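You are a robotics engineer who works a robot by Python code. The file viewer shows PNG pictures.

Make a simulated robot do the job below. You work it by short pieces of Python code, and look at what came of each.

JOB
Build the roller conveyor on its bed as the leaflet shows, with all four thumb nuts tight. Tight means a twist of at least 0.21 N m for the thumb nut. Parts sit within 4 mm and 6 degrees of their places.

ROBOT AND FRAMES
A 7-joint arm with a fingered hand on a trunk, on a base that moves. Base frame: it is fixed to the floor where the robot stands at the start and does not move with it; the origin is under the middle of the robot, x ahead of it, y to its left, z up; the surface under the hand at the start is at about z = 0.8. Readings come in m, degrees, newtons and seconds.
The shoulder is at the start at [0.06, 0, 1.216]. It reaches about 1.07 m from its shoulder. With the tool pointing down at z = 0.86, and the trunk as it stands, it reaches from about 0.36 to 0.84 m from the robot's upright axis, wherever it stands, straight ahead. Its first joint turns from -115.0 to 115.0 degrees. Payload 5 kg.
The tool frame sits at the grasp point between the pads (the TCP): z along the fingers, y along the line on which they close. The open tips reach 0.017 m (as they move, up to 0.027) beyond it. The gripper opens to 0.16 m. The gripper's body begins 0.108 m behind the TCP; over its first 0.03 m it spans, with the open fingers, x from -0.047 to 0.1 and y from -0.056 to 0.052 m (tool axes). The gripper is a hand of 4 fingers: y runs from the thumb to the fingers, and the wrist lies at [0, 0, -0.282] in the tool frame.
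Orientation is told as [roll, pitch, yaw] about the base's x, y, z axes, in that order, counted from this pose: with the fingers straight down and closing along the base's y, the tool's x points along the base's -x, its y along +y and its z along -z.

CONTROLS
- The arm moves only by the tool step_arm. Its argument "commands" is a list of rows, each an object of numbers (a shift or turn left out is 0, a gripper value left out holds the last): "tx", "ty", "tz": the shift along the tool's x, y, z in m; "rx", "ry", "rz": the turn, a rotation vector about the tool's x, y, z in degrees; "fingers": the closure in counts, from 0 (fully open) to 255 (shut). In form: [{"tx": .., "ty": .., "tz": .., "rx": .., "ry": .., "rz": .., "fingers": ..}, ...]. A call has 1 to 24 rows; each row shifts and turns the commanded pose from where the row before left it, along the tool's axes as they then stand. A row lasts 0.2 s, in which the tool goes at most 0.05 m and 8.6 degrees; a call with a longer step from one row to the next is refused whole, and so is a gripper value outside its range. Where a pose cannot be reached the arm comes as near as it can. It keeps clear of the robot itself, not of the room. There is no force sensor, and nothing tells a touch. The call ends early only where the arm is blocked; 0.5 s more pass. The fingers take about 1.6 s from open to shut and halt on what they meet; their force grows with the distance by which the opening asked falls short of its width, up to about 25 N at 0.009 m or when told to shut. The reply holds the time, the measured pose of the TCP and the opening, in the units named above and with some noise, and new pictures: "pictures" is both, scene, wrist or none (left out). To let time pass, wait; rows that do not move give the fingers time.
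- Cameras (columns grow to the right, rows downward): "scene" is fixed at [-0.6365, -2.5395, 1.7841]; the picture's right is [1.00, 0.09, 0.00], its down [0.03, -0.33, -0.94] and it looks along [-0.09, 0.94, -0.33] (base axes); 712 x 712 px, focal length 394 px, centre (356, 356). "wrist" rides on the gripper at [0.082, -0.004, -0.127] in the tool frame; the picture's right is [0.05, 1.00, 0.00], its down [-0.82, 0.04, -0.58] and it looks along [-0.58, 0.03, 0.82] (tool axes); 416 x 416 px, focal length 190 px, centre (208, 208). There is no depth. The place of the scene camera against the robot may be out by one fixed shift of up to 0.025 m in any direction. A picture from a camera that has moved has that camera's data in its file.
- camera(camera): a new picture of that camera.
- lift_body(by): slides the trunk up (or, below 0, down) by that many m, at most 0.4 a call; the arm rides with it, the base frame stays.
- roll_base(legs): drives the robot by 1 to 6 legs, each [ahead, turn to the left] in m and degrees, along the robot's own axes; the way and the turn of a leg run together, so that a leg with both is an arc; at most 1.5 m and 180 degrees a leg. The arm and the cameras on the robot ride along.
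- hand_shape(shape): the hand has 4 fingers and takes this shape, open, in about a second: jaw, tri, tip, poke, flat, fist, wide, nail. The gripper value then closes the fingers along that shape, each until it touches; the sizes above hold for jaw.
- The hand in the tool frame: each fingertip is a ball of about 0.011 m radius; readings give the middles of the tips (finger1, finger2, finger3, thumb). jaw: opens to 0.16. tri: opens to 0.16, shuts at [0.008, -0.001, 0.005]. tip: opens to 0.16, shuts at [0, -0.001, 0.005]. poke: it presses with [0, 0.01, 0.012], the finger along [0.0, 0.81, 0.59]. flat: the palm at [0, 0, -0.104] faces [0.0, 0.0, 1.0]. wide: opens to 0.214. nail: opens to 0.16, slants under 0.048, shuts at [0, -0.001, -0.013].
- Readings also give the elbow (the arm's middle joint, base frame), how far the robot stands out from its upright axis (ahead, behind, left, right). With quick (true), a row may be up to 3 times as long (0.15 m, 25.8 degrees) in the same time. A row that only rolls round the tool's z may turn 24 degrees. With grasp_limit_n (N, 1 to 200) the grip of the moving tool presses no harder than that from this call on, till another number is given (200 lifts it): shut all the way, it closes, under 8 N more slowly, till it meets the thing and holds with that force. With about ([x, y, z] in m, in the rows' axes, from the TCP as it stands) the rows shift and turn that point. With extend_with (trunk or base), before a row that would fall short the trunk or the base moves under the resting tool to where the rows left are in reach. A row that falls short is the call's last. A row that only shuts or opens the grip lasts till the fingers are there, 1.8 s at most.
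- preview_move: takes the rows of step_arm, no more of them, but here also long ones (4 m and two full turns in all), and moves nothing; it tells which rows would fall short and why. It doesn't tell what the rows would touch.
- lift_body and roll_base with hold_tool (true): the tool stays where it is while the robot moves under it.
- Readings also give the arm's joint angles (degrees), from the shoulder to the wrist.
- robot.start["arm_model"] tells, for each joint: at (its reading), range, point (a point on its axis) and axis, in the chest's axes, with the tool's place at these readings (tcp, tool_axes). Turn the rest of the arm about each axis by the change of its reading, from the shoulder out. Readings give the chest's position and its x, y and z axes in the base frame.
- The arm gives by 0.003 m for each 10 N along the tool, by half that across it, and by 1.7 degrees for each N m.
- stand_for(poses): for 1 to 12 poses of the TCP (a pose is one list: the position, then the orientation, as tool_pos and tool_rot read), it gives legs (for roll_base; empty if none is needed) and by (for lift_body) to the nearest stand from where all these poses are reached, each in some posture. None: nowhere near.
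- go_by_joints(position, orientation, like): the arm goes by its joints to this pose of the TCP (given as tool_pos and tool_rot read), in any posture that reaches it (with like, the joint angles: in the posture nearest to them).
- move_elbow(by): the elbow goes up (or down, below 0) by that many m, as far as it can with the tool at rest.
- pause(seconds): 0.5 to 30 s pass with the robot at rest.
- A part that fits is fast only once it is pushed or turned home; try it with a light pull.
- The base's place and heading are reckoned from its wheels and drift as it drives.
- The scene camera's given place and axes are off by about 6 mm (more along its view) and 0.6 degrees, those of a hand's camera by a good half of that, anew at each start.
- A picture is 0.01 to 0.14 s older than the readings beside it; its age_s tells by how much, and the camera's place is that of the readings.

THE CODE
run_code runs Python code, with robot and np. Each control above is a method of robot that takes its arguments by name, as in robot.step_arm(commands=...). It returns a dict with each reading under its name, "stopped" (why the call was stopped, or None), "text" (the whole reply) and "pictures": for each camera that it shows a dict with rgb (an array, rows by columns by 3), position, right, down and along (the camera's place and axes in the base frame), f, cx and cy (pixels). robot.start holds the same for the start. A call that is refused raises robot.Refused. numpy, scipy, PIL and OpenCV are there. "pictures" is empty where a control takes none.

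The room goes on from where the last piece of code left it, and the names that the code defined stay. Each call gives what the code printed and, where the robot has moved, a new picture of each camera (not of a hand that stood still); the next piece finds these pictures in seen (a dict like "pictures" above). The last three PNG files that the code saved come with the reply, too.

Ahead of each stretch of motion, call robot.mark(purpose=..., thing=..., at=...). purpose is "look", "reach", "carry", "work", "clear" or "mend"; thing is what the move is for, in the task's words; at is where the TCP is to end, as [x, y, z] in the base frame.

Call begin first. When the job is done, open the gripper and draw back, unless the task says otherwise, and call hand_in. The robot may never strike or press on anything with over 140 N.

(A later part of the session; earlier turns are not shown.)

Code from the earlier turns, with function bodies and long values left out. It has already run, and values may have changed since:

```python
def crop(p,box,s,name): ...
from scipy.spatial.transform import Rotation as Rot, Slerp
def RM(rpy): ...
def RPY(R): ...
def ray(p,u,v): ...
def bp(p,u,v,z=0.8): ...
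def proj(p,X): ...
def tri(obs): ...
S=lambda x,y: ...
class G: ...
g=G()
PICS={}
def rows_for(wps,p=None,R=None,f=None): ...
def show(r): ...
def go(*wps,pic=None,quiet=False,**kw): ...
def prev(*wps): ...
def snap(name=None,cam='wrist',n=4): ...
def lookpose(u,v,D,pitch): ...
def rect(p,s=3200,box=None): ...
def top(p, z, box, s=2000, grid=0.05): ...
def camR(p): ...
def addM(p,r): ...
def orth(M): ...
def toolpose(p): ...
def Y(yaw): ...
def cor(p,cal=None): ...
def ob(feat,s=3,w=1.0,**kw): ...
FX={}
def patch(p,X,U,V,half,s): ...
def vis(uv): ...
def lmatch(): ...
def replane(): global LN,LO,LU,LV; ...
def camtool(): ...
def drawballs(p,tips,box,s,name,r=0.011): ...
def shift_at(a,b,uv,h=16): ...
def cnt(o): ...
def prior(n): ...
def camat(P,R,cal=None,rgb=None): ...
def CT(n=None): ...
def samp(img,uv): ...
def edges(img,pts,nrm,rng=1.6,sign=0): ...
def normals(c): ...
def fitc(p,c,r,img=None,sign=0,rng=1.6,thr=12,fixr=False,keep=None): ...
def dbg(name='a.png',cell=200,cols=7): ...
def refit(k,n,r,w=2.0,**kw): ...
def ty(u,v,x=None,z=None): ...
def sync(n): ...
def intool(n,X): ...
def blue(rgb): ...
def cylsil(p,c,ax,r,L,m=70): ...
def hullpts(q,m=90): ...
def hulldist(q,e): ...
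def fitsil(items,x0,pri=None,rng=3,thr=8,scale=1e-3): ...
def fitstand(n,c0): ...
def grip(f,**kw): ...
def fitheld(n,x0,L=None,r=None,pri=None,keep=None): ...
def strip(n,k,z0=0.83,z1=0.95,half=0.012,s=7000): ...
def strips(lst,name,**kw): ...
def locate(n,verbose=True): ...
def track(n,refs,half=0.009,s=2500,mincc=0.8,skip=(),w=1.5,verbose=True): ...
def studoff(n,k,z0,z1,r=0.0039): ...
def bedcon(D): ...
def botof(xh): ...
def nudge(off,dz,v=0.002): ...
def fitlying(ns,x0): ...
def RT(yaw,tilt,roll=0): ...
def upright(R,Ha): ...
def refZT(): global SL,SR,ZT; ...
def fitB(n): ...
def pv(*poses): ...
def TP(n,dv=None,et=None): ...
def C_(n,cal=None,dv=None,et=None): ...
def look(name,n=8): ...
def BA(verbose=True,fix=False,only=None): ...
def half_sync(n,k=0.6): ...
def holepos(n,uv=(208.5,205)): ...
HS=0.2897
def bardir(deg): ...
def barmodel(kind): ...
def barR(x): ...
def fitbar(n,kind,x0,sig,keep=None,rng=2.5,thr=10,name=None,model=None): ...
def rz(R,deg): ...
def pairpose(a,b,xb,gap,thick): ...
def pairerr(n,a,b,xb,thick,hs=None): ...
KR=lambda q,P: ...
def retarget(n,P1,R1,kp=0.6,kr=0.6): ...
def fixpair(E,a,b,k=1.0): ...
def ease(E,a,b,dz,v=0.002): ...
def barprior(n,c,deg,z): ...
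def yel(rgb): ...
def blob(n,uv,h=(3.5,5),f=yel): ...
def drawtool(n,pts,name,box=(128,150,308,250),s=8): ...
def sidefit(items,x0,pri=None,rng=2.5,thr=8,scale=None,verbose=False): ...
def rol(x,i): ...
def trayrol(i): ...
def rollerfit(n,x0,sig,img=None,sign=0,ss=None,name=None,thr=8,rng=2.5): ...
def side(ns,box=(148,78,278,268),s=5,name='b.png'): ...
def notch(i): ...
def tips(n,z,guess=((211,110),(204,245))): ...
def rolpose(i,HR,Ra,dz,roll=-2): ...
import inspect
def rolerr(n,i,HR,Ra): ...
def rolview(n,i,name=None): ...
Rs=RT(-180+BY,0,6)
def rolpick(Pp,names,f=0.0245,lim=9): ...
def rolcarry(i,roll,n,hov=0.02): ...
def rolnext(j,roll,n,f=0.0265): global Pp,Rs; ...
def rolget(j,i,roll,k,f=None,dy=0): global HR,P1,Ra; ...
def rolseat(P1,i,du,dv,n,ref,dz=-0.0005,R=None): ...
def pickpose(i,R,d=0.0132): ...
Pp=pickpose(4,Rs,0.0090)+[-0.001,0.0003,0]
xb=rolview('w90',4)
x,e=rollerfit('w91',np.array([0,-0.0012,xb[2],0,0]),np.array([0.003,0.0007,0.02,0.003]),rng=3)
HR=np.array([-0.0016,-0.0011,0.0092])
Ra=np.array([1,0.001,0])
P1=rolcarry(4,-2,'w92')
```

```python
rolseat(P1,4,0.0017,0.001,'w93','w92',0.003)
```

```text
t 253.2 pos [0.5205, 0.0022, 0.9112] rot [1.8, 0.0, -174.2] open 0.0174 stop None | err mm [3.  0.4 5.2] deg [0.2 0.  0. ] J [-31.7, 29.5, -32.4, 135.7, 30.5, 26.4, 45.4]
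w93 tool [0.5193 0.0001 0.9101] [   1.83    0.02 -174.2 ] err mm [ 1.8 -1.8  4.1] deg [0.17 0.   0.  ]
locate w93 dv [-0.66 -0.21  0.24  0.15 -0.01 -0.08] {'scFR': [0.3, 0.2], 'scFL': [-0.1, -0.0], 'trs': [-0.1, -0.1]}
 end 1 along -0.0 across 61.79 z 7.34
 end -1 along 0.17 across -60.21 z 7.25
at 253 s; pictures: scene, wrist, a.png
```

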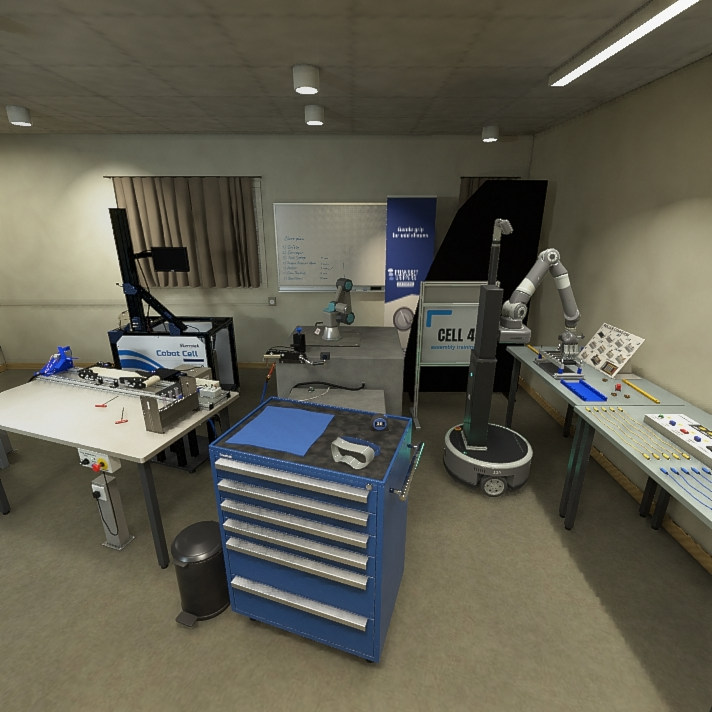

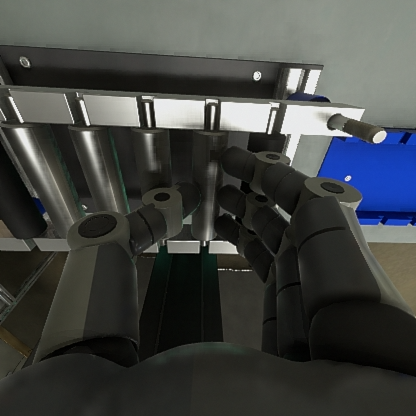

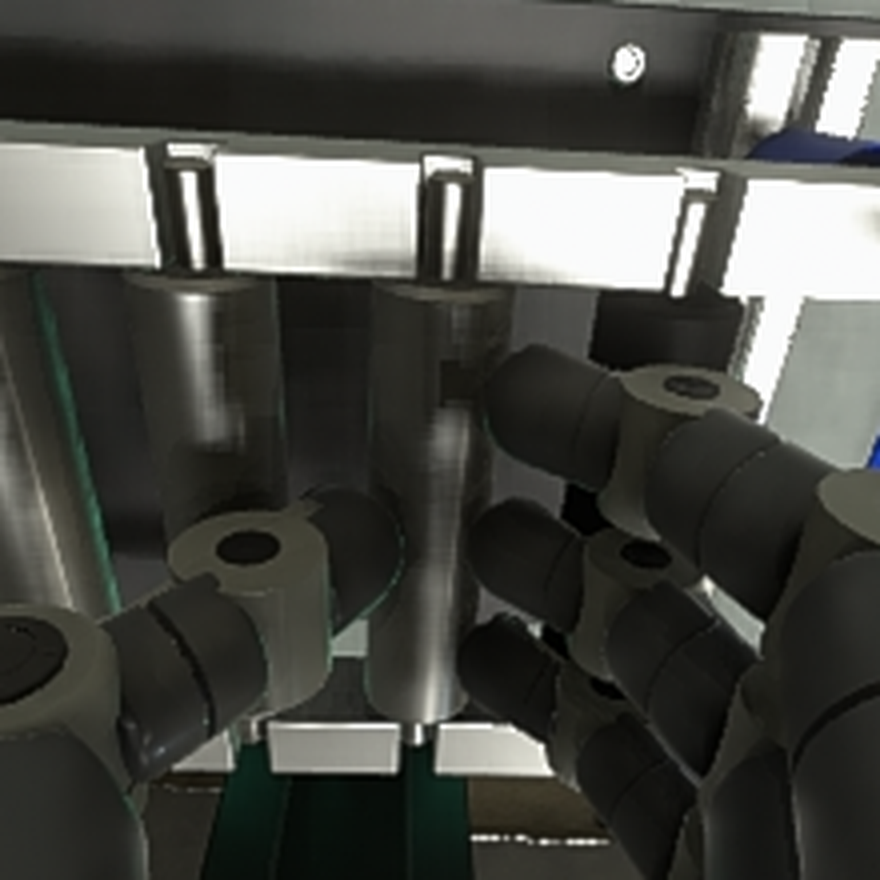

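```python
import os
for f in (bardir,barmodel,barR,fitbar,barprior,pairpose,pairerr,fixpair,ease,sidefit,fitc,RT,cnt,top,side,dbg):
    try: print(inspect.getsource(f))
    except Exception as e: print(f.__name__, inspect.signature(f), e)
print(KR); print(sorted(os.listdir('.')))
for n in PICS:
    try:
        P,R=TP(n); print(n,P.round(3),RPY(R).round(0),end=' | ')
    except Exception as e: print(n,'-',end=' | ')
```

```text
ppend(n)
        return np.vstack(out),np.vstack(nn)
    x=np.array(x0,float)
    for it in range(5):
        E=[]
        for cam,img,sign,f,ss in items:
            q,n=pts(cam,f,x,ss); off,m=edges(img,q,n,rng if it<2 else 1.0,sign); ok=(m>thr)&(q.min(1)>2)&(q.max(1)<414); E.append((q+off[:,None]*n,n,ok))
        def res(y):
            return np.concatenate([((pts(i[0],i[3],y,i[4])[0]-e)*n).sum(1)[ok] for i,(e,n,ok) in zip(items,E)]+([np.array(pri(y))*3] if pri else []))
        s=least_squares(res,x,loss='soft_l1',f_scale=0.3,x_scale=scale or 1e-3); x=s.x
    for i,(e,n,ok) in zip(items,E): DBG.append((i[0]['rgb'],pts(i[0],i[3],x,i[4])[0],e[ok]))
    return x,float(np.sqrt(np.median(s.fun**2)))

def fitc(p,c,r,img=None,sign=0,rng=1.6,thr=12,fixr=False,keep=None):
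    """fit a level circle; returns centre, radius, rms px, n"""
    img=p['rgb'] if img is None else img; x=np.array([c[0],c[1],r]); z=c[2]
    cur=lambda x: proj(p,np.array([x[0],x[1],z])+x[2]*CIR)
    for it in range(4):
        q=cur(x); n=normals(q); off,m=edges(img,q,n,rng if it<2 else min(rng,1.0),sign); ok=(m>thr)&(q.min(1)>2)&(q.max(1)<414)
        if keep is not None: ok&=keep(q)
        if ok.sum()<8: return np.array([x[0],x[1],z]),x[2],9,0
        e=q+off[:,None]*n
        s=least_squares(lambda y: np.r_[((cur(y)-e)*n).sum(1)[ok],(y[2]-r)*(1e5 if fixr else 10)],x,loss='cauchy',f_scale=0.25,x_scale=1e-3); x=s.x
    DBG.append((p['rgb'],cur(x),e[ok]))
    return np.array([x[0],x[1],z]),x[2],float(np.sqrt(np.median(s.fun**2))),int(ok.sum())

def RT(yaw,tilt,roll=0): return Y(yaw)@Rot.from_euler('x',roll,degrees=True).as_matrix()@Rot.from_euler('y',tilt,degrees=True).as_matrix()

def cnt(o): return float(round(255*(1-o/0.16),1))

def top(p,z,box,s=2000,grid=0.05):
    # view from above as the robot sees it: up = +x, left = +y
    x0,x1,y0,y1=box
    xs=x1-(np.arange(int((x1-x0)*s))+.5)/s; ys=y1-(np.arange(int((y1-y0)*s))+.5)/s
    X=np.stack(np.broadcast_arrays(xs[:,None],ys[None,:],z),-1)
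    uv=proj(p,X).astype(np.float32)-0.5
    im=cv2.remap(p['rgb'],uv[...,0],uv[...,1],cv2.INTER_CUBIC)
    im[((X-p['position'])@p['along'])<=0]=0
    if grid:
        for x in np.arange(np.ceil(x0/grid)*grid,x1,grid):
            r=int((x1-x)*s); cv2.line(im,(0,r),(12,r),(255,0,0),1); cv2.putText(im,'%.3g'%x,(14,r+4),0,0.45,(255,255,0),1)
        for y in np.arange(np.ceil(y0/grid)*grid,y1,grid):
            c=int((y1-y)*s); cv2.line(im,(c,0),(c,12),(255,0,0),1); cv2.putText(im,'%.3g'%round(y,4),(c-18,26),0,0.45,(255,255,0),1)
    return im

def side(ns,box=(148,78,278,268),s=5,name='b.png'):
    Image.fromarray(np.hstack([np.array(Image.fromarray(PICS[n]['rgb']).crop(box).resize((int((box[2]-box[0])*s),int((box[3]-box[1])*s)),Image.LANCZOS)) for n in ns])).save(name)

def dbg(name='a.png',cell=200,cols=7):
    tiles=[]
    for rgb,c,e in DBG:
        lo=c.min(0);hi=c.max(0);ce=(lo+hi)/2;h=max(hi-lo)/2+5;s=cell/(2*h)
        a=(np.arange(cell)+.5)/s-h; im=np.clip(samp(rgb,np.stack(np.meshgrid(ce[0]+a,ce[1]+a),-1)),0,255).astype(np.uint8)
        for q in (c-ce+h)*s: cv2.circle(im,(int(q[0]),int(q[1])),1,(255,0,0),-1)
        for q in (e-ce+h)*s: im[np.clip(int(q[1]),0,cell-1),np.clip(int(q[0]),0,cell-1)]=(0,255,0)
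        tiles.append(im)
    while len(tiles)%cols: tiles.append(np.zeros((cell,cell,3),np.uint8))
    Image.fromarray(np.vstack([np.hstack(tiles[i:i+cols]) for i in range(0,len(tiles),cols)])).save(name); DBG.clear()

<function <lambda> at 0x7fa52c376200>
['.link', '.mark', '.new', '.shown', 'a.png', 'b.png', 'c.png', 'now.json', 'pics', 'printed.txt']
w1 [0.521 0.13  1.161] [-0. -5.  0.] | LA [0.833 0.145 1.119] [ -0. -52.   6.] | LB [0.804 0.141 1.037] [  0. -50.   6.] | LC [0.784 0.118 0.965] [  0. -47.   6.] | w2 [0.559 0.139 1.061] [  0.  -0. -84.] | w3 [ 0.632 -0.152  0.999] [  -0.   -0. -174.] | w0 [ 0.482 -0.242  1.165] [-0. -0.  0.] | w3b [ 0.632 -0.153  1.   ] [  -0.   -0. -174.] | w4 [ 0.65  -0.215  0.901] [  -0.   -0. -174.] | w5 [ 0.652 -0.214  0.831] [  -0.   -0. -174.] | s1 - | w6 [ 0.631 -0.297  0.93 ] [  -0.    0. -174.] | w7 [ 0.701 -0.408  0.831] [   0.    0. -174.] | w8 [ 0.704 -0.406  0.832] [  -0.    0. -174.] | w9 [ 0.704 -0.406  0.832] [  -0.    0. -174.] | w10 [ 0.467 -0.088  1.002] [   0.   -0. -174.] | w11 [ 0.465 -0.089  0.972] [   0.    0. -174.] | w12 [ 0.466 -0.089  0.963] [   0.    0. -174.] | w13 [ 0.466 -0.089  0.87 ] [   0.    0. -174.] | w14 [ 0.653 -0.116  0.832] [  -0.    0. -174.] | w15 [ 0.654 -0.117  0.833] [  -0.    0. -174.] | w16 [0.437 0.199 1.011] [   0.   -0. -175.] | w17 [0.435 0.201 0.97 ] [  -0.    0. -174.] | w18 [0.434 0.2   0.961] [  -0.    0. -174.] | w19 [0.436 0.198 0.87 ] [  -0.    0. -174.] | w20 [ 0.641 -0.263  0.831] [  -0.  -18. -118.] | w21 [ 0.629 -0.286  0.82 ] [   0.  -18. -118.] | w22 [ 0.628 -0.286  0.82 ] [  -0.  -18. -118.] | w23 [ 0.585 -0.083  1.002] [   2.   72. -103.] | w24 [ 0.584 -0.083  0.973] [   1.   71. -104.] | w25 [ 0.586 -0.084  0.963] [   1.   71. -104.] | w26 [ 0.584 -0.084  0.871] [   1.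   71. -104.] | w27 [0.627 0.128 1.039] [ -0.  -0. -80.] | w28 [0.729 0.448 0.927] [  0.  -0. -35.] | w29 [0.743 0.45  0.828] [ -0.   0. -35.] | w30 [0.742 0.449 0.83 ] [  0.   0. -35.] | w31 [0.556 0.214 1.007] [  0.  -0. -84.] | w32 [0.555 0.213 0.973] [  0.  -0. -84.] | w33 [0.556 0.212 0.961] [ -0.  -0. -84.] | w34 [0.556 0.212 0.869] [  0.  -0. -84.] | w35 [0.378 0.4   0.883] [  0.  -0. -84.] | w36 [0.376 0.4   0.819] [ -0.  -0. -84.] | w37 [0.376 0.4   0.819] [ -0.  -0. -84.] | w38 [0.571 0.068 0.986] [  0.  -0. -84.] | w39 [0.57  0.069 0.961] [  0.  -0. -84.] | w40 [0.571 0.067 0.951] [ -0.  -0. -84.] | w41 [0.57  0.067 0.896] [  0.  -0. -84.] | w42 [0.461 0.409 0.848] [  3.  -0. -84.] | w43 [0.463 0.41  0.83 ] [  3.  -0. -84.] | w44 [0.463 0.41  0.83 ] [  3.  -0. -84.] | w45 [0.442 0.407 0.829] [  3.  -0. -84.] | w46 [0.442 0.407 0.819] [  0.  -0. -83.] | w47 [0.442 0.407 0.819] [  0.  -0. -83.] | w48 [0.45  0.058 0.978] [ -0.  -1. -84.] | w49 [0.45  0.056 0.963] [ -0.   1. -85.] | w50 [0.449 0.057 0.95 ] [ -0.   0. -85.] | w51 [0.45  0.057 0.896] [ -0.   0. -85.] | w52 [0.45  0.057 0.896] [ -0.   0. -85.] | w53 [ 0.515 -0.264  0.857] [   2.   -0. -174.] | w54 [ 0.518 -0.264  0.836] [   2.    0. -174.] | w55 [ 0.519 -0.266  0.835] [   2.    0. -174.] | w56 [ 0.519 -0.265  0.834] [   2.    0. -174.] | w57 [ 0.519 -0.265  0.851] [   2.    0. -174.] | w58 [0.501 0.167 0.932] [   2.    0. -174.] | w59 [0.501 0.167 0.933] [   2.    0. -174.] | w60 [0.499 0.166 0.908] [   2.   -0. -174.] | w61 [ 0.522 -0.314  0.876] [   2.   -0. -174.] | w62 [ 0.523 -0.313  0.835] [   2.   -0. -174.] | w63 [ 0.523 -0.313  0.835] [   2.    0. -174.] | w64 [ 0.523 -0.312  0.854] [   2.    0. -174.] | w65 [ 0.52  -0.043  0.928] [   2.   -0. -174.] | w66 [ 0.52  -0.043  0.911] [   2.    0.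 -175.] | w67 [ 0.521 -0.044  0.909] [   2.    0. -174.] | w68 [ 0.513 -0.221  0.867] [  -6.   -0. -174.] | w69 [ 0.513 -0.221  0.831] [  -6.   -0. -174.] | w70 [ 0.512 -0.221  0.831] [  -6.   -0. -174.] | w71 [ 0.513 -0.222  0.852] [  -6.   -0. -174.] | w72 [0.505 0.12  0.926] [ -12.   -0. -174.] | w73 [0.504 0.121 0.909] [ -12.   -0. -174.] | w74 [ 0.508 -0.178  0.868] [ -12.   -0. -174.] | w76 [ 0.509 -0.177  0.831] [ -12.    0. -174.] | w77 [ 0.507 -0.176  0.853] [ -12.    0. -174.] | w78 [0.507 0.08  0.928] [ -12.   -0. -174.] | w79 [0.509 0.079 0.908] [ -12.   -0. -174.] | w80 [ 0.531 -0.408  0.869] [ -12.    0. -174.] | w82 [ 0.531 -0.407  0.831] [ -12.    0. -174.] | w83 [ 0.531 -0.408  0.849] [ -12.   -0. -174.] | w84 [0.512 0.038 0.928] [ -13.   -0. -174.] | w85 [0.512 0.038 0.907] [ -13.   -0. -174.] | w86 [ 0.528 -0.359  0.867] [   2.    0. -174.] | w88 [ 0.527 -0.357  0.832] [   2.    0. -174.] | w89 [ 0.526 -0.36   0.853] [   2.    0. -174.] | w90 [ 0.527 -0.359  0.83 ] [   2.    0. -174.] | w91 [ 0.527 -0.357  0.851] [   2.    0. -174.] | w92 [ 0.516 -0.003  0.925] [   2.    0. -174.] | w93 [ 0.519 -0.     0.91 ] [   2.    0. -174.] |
at 253 s; pictures: none, as the robot has not moved
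```

```python
crop(PICS['LB'],(0,0,416,416),3,'a.png'); crop(PICS['LC'],(0,0,416,416),3,'b.png'); crop(PICS['LA'],(0,0,416,416),3,'c.png')
```

```text
at 253 s; pictures: a.png, b.png, c.png
```

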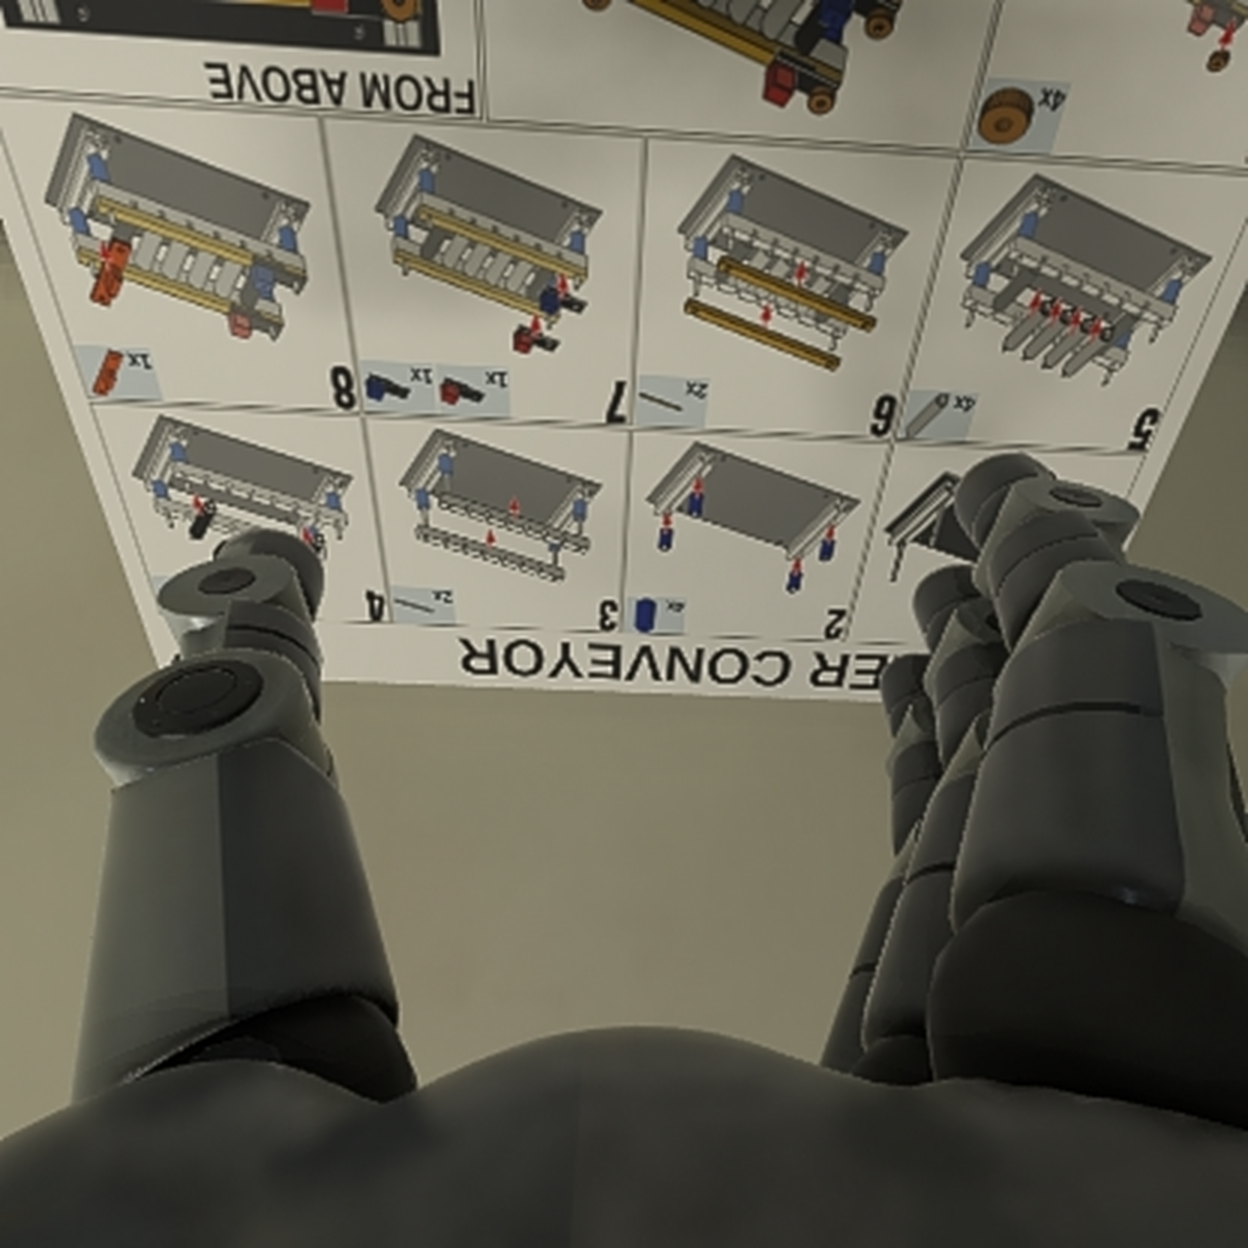

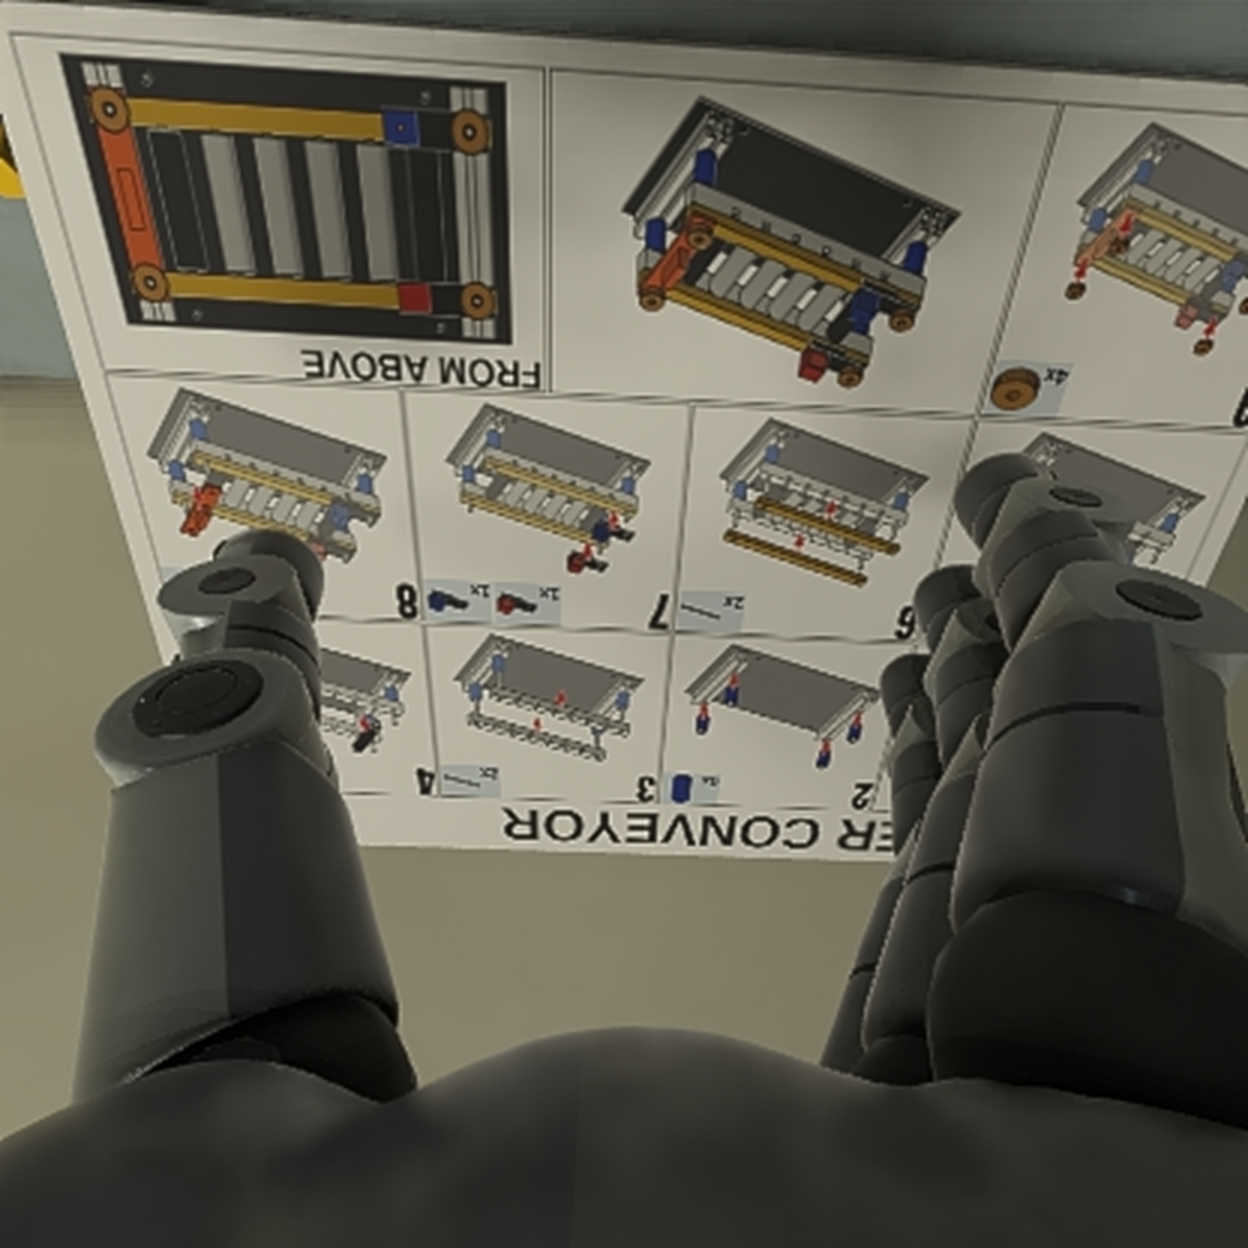

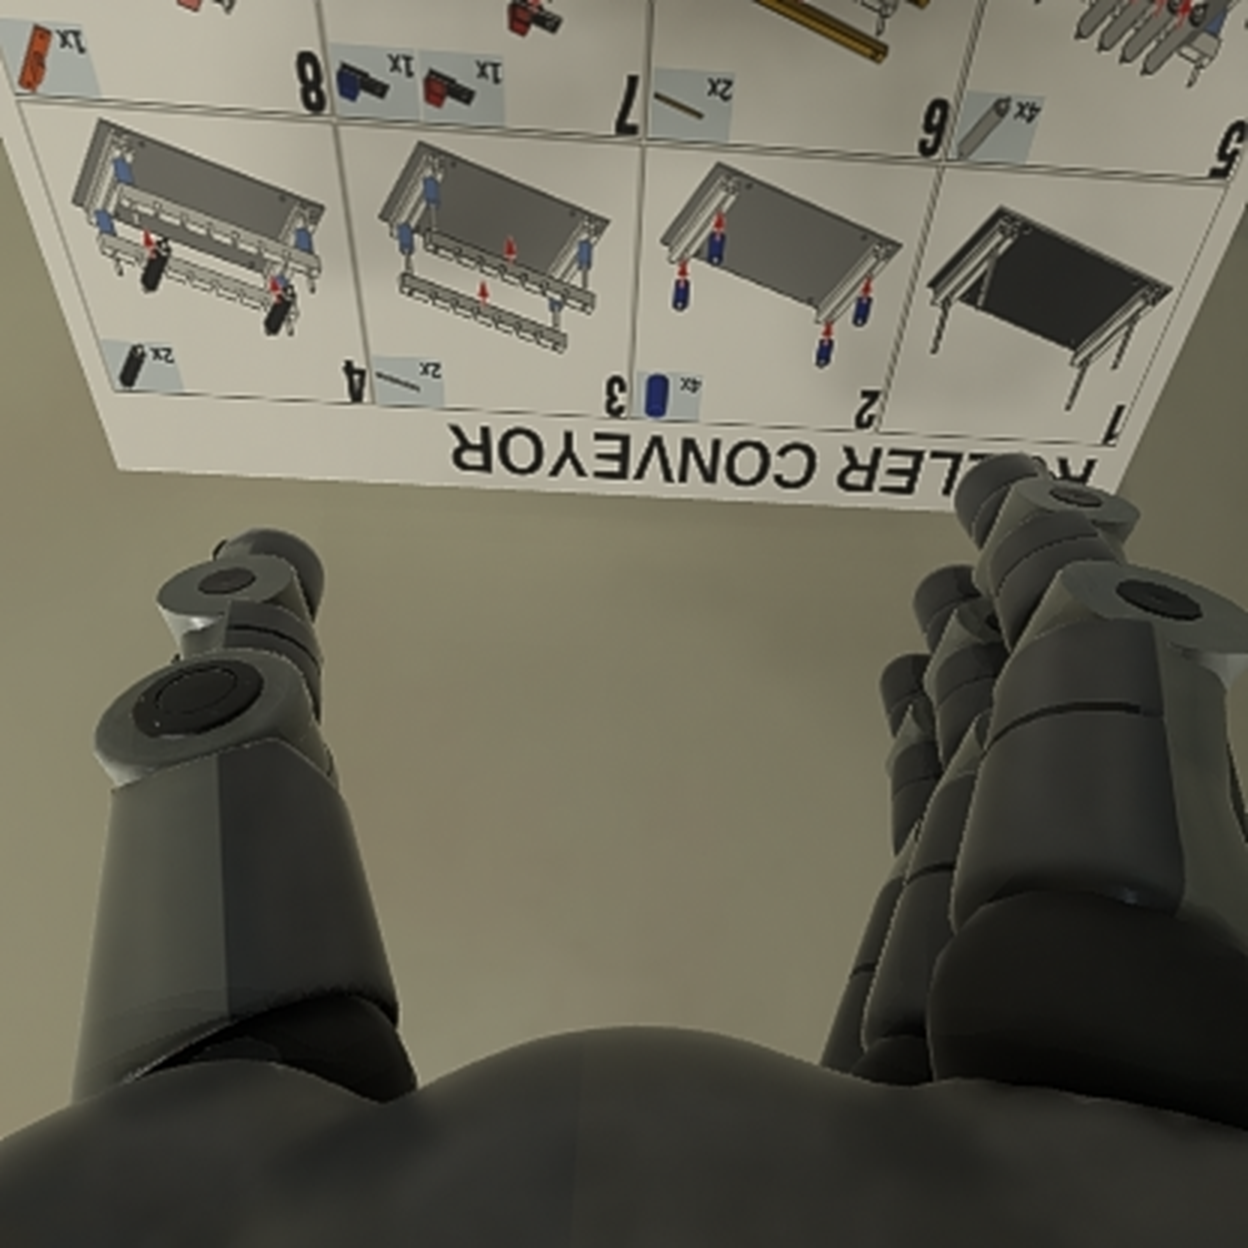

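```python
print(FX['y1h'],FX['y2a'],FX['y2b'])
c1=FX['y1h']+bardir(5.0)*HS/2; print(c1)
robot.mark(purpose='clear',thing='steel roller',at=[g.p[0],g.p[1],0.96])
go(dict(p=g.p+[0,0,0.003],f=cnt(0.024)),quiet=True,grasp_limit_n=10) if False else grip(cnt(0.0225))
Rb=Y(-85)
Pp=np.r_[c1[:2],0.8195]+Rb[:,1]*0.001
robot.mark(purpose='reach',thing='yellow strip',at=Pp.tolist())
go(dict(p=g.p+[0,0,0.018],v=0.018),dict(p=g.p+[0,0.012,0.055],v=0.04),dict(p=[0.512,0.09,0.99],R=Y(-158),f=cnt(0.03)),dict(p=[0.502,0.27,0.99],R=Y(-119),f=cnt(0.04)),dict(p=[Pp[0]+0.002,0.385,0.935],R=Y(-89)),dict(p=[Pp[0],Pp[1],0.885],R=Rb,v=0.03),dict(p=[Pp[0],Pp[1],0.862],v=0.012),dict(n=1))
look('w94'); crop(PICS['w94'],(0,0,416,416),3,'a.png')
```

```text
[0.5053 0.2725 0.8145] [ 0.8516 -0.1128  0.8144] [ 0.8678 -0.405   0.8138]
[0.4926 0.4168 0.8145]
t 254.1 pos [0.5196, 0.0029, 0.9092] rot [1.8, 0.0, -174.2] open 0.0213 stop None | err mm [2.1 1.1 3.2] deg [0.2 0.  0. ] J [-31.5, 29.7, -32.2, 135.7, 30.8, 26.2, 45.3]
[[0.0296, 0.0199, 0.0064], [-0.0005, 0.0209, 0.0056], [-0.0296, 0.0205, 0.0057], [0.0003, -0.0204, 0.0022]]
t 258.3 pos [0.4942, 0.415, 0.8652] rot [0.0, 0.3, -84.9] open 0.0406 stop None | err mm [ 0.6 -1.9  3.2] deg [0.3 0.  0.1] J [-59.3, 45.6, -11.2, 104.2, 6.4, 36.5, 23.5]
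w94 tool [0.4932 0.4142 0.8651] [  0.05   0.32 -84.92] err mm [-0.5 -2.7  3.1] deg [ 0.32 -0.02  0.08]
at 258 s; pictures: scene, wrist, a.png
```

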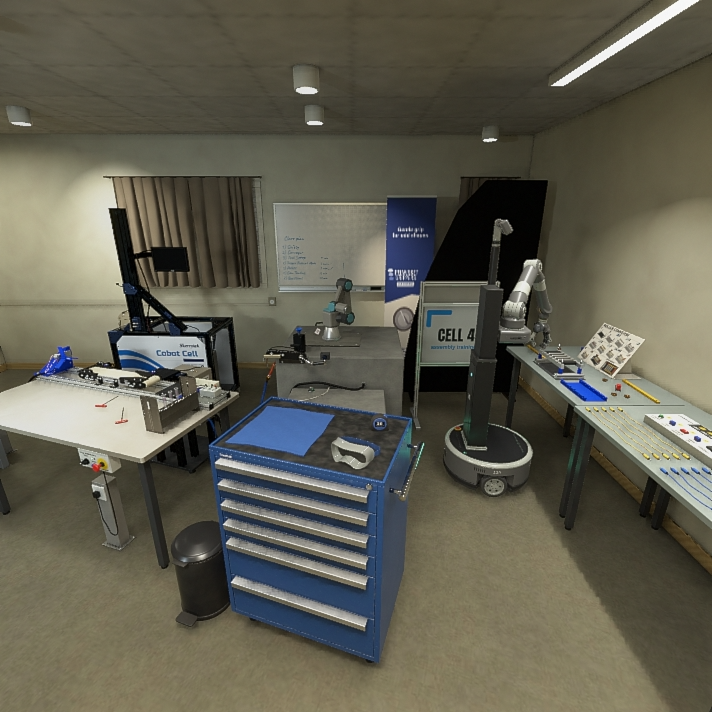

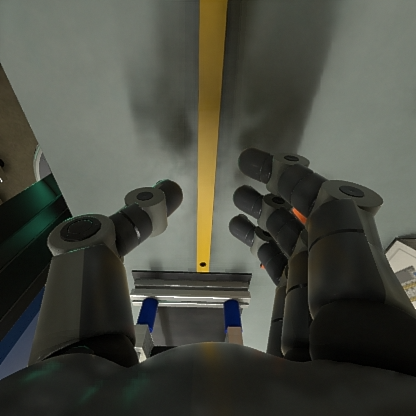

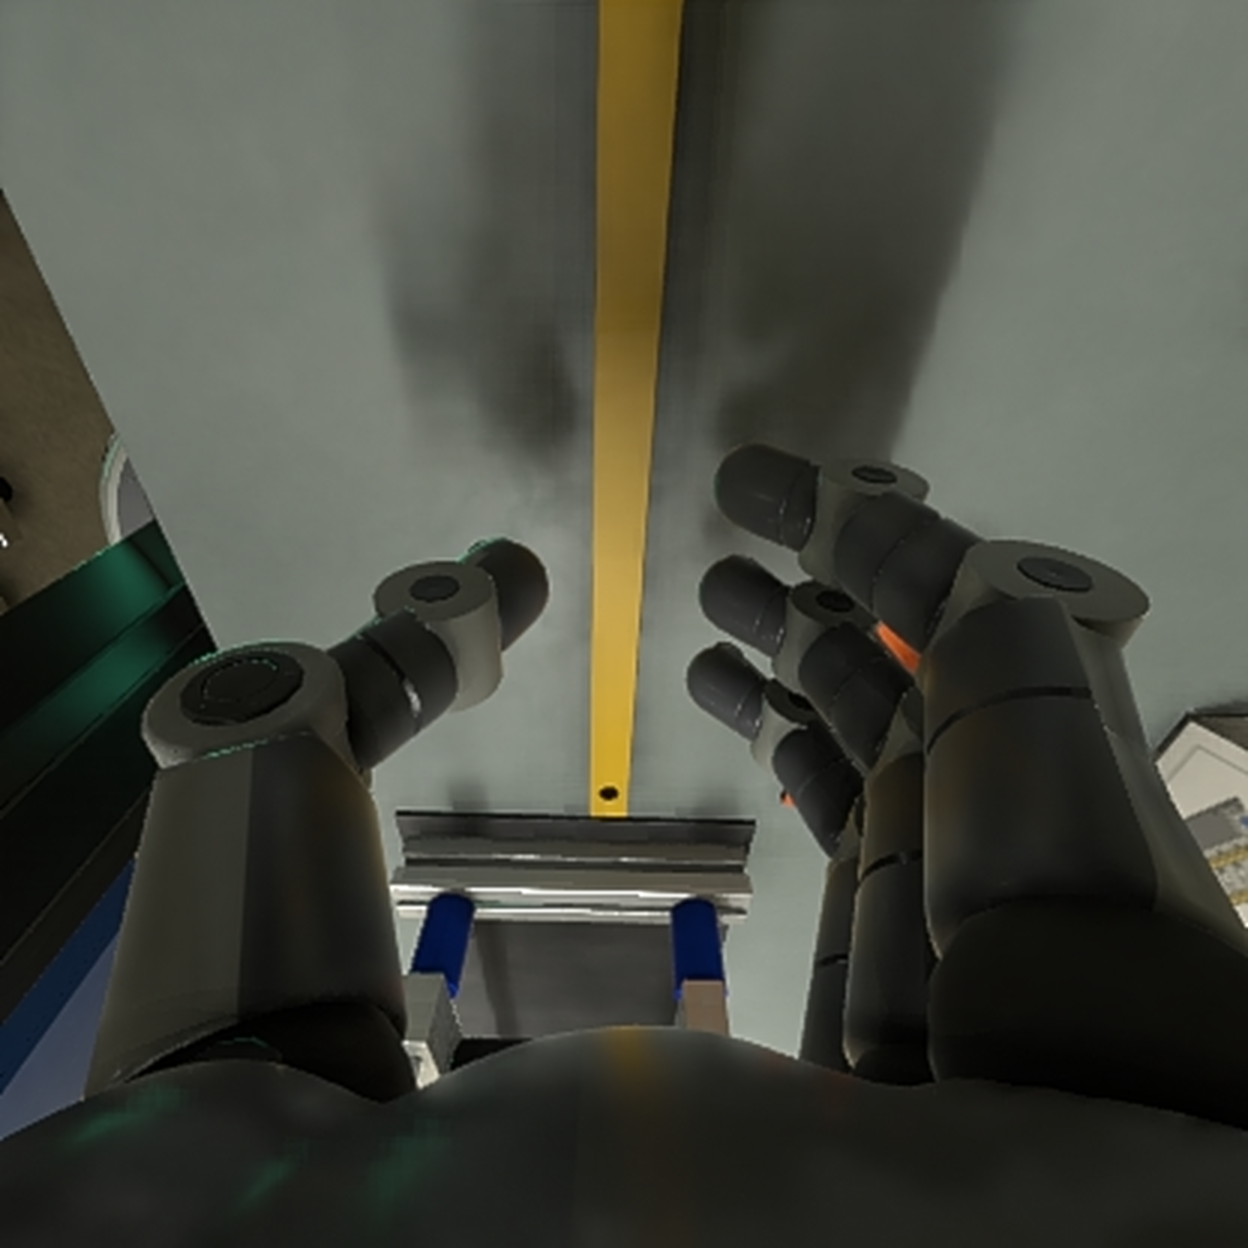

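```python
x0=barprior('w94',c1,5.0,0.8145); print(np.array(x0))
KS=lambda q,P:np.ones(len(P),bool)
x=fitbar('w94','strip',x0,np.array([0.004,0.003,0.0006,0.02,0.004]),keep=KS,name='b.png')
P,R=TP('w94'); cc=P+R@x[:3]; d=R@barR(x)[:,0]; print(cc,np.degrees(np.arctan2(-d[0],d[1])))
# strip height from the end face seen in w59/w72/w73
for n in ('w59','w60','w72','w73'):
    print(n, [proj(C_(n),np.r_[(FX['y1h']-bardir(5)*0.0165)[:2]+s*0.0087*np.array([np.cos(.087),np.sin(.087)]),z]).round(1).tolist() for s in(1,-1) for z in (0.8145,0.8)])
crop(PICS['w73'],(95,110,135,150),20,'a.png')
```

```text
[ 0.0023 -0.0003  0.0506  0.0013 -0.0056]
fit [ 3.38 -1.56 49.76] [-0.42 -0.31] n [182, 0, 20, 5] med [0.13, None, 0.3, 0.21]
[0.4913 0.4177 0.8154] 5.492057069108157
w59 [[132.7, 127.4], [136.1, 124.6], [135.1, 142.2], [138.2, 138.9]]
w60 [[124.8, 130.6], [129.0, 127.4], [127.8, 146.7], [131.6, 142.8]]
w72 [[125.4, 121.3], [131.5, 119.2], [127.9, 135.4], [133.6, 132.7]]
w73 [[117.4, 123.9], [124.3, 121.5], [120.4, 138.7], [126.9, 135.7]]
at 258 s; pictures: b.png, a.png
```

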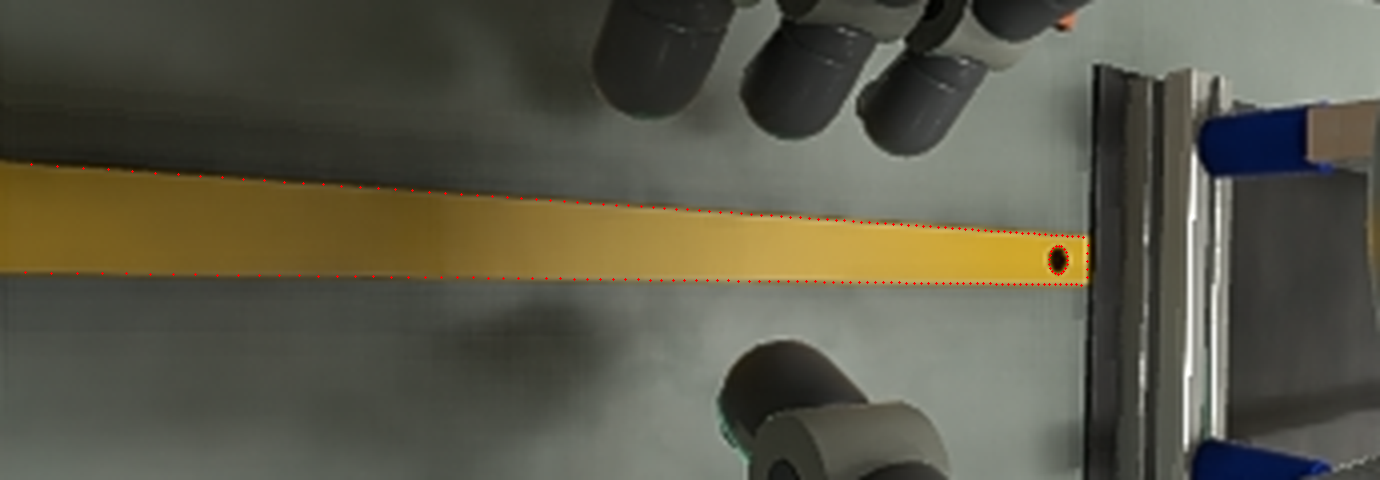

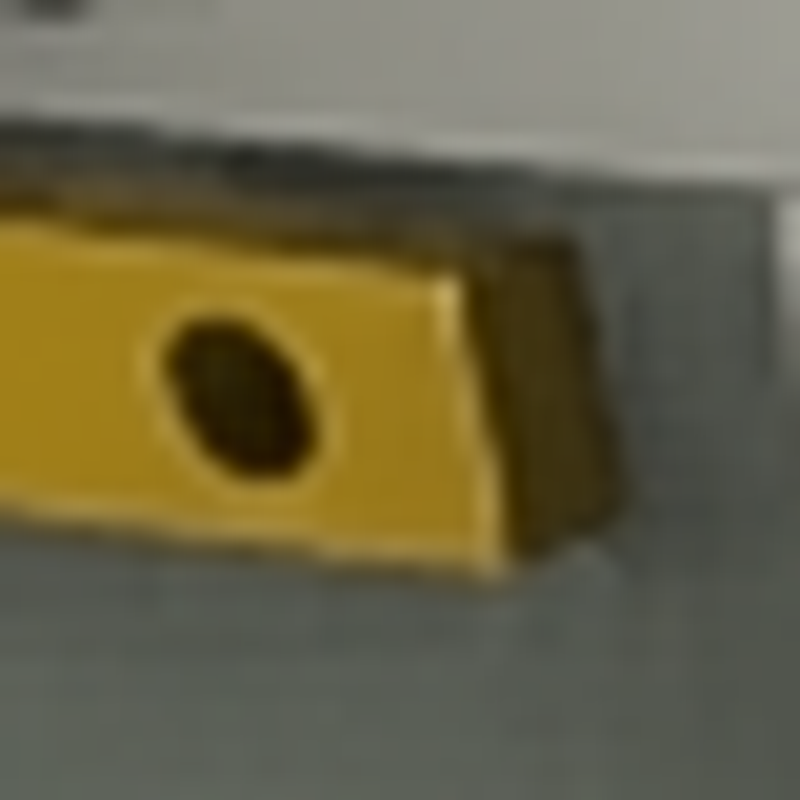

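```python
BROLL=2.5
def barR(x): return Rot.from_euler('x',BROLL,degrees=True).as_matrix()@Rot.from_euler('zy',[x[3],x[4]]).as_matrix()
c1=cc.copy(); a1=5.45
Rb=RT(-90+a1-0.1,0,-2.5)
Pp=np.r_[c1[:2],0.8165]+np.r_[Rb[:2,1],0]*0.0008+[0,0.0008,0]
go(dict(p=Pp+[0,0,0.018],v=0.009,R=Rb,f=cnt(0.03)),dict(p=Pp+[0,0,0.005],v=0.0065),dict(p=Pp,v=0.0025),dict(n=1))
look('w95'); print(g.last['fingertips'])
x=fitbar('w95','strip',barprior('w95',c1,a1,0.8145),np.array([0.004,0.003,0.0006,0.02,0.004]),keep=KS,name='b.png')
```

```text
t 260.1 pos [0.494, 0.4193, 0.8203] rot [2.7, 0.1, -84.7] open 0.0298 stop None | err mm [1.9 0.7 3.8] deg [ 0.1 -0.2 -0.1] J [-60.8, 50.6, -11.1, 103.6, 8.4, 29.3, 26.6]
w95 tool [0.4937 0.4186 0.82  ] [  2.67   0.06 -84.59] err mm [ 1.6 -0.   3.5] deg [ 0.08 -0.16  0.06]
[[0.0302, 0.026, 0.0062], [-0.0004, 0.0251, 0.0061], [-0.0303, 0.0262, 0.0056], [0.0001, -0.0271, 0.0047]]
fit [ 0.18 -1.43  4.92] [-0.03 -0.13] n [178, 0, 20, 5] med [0.16, None, 0.23, 0.18]
at 260 s; pictures: scene, wrist, b.png
```

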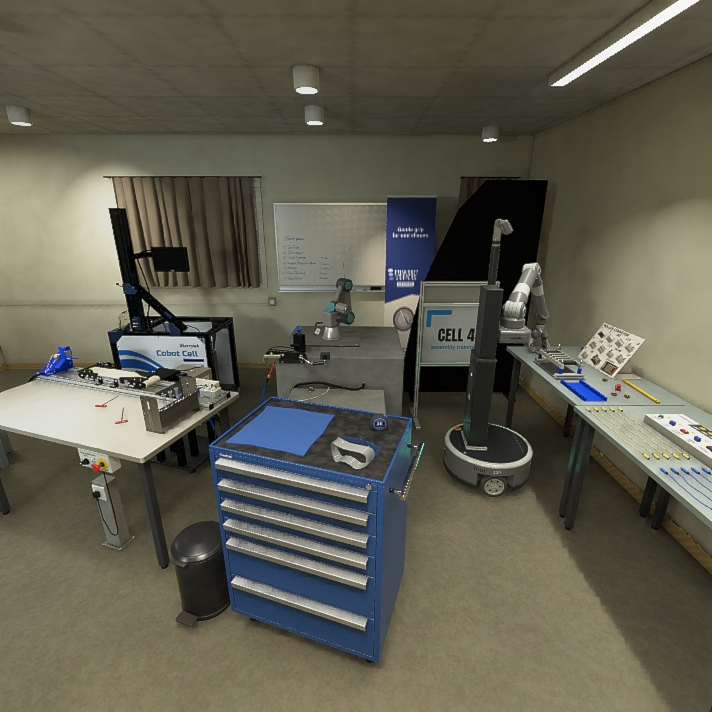

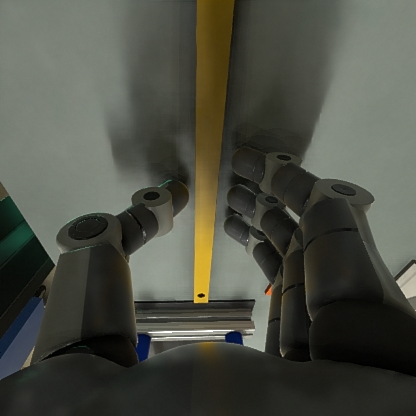

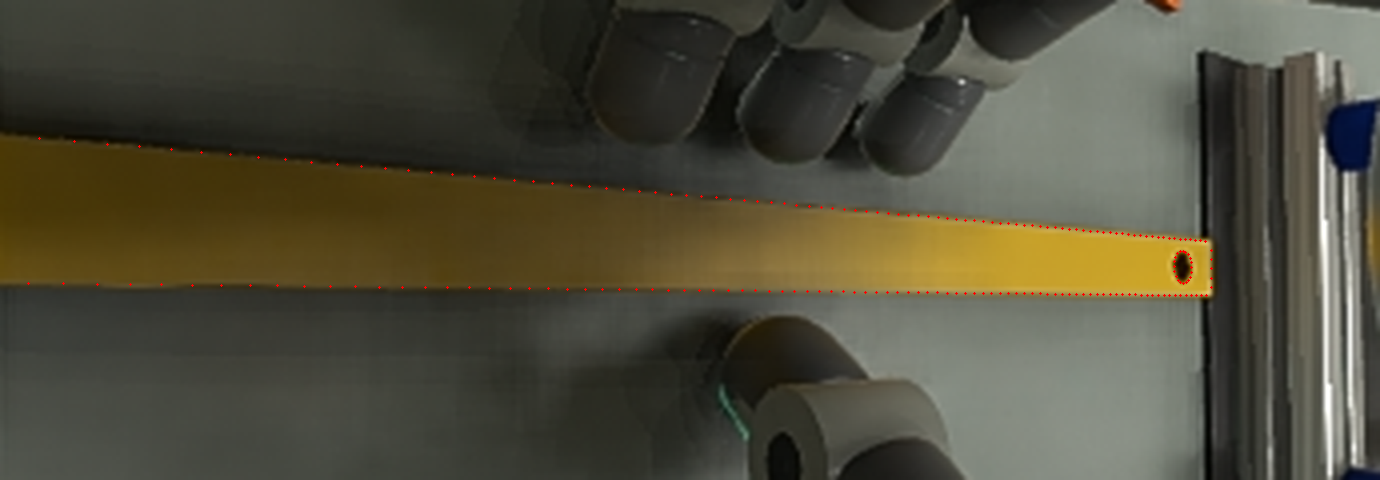

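```python
go(dict(p=g.p+[-0.0005,0,-0.0025],v=0.0025),dict(n=1))
look('w96'); print(g.last['fingertips'])
x=fitbar('w96','strip',barprior('w96',c1,a1,0.8145),np.array([0.004,0.003,0.0006,0.02,0.004]),keep=KS,name='b.png')
```

```text
t 260.9 pos [0.4925, 0.4202, 0.8191] rot [2.4, 0.2, -84.6] open 0.0304 stop None | err mm [0.9 1.6 5.1] deg [0.2 0.1 0.1] J [-60.5, 50.7, -10.9, 103.7, 8.5, 29.2, 26.5]
w96 tool [0.4914 0.4189 0.8196] [  2.43   0.2  -84.57] err mm [-0.2  0.3  5.6] deg [0.19 0.08 0.08]
[[0.0302, 0.026, 0.0062], [-0.0004, 0.0262, 0.0056], [-0.0303, 0.0262, 0.0056], [0.0001, -0.0271, 0.0047]]
fit [-0.27 -0.68  4.34] [-0.09 -0.04] n [178, 0, 20, 5] med [0.15, None, 0.2, 0.13]
at 261 s; pictures: scene, wrist, b.png
```

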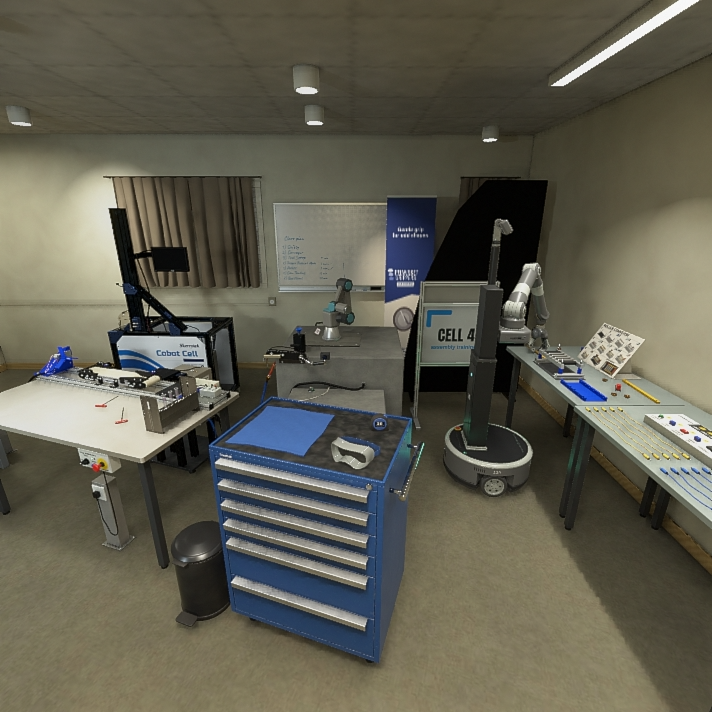

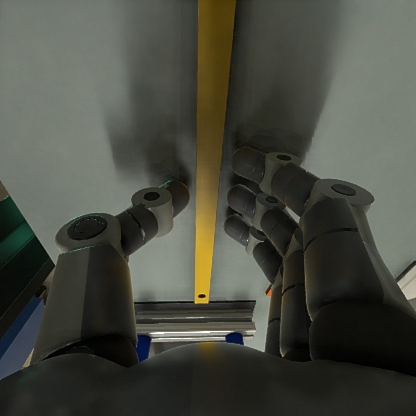

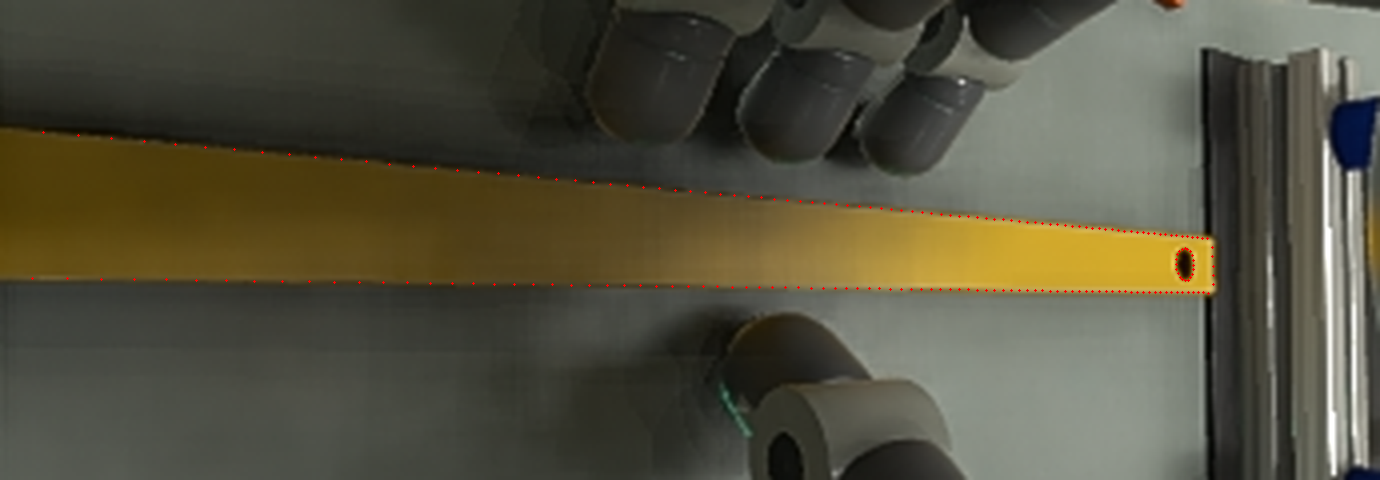

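```python
go(dict(p=g.p+[0,0,0.002]),quiet=True)
grip(255,grasp_limit_n=10); look('w97')
SG=np.array([0.004,0.003,0.0006,0.02,0.004])
xa=fitbar('w97','strip',x,SG,keep=KR)
robot.mark(purpose='carry',thing='yellow strip',at=[0.449,0.057,0.92])
go(dict(p=g.p+[0,0,0.009],v=0.003),dict(p=g.p+[0,0,0.02],v=0.006),grasp_limit_n=16)
look('w98'); print(g.last['fingertips'])
xb=fitbar('w98','strip',xa,np.array([0.004,0.003,0.002,0.02,0.03]),keep=KR,name='b.png')
```

```text
t 262.7 pos [0.492, 0.4203, 0.8189] rot [2.3, 0.1, -84.6] open 0.0151 stop None | err mm [0.4 1.7 2.9] deg [0.1 0.2 0.1] J [-60.7, 50.7, -10.9, 103.7, 8.5, 29.2, 26.6]
[[0.0303, 0.016, 0.0059], [-0.0008, 0.0163, 0.0063], [-0.0296, 0.0158, 0.0069], [0.0, -0.0213, 0.0041]]
w97 tool [0.4909 0.419  0.8194] [  2.39   0.11 -84.56] err mm [-0.7  0.4  3.4] deg [0.1  0.12 0.09]
fit [ 1.49 -1.45  3.2 ] [-0.09 -0.02] n [129, 0, 20, 5] med [0.17, None, 0.34, 0.05]
t 264.0 pos [0.4913, 0.419, 0.8397] rot [2.7, 0.0, -84.5] open 0.0151 stop None | err mm [-0.3  0.4  3.7] deg [ 0.  -0.2  0.1] J [-61.4, 48.2, -11.7, 104.9, 7.6, 30.7, 26.6]
w98 tool [0.4901 0.418  0.8389] [  2.72   0.1  -84.52] err mm [-1.5 -0.6  2.9] deg [ 0.12 -0.21  0.13]
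[[0.0303, 0.016, 0.0059], [-0.0008, 0.0163, 0.0063], [-0.0296, 0.0158, 0.0069], [0.0004, -0.0207, 0.0031]]
fit [ 3.23 -1.53  2.87] [-0.07 -0.48] n [127, 0, 20, 5] med [0.14, None, 0.31, 0.1]
at 264 s; pictures: scene, wrist, b.png
```

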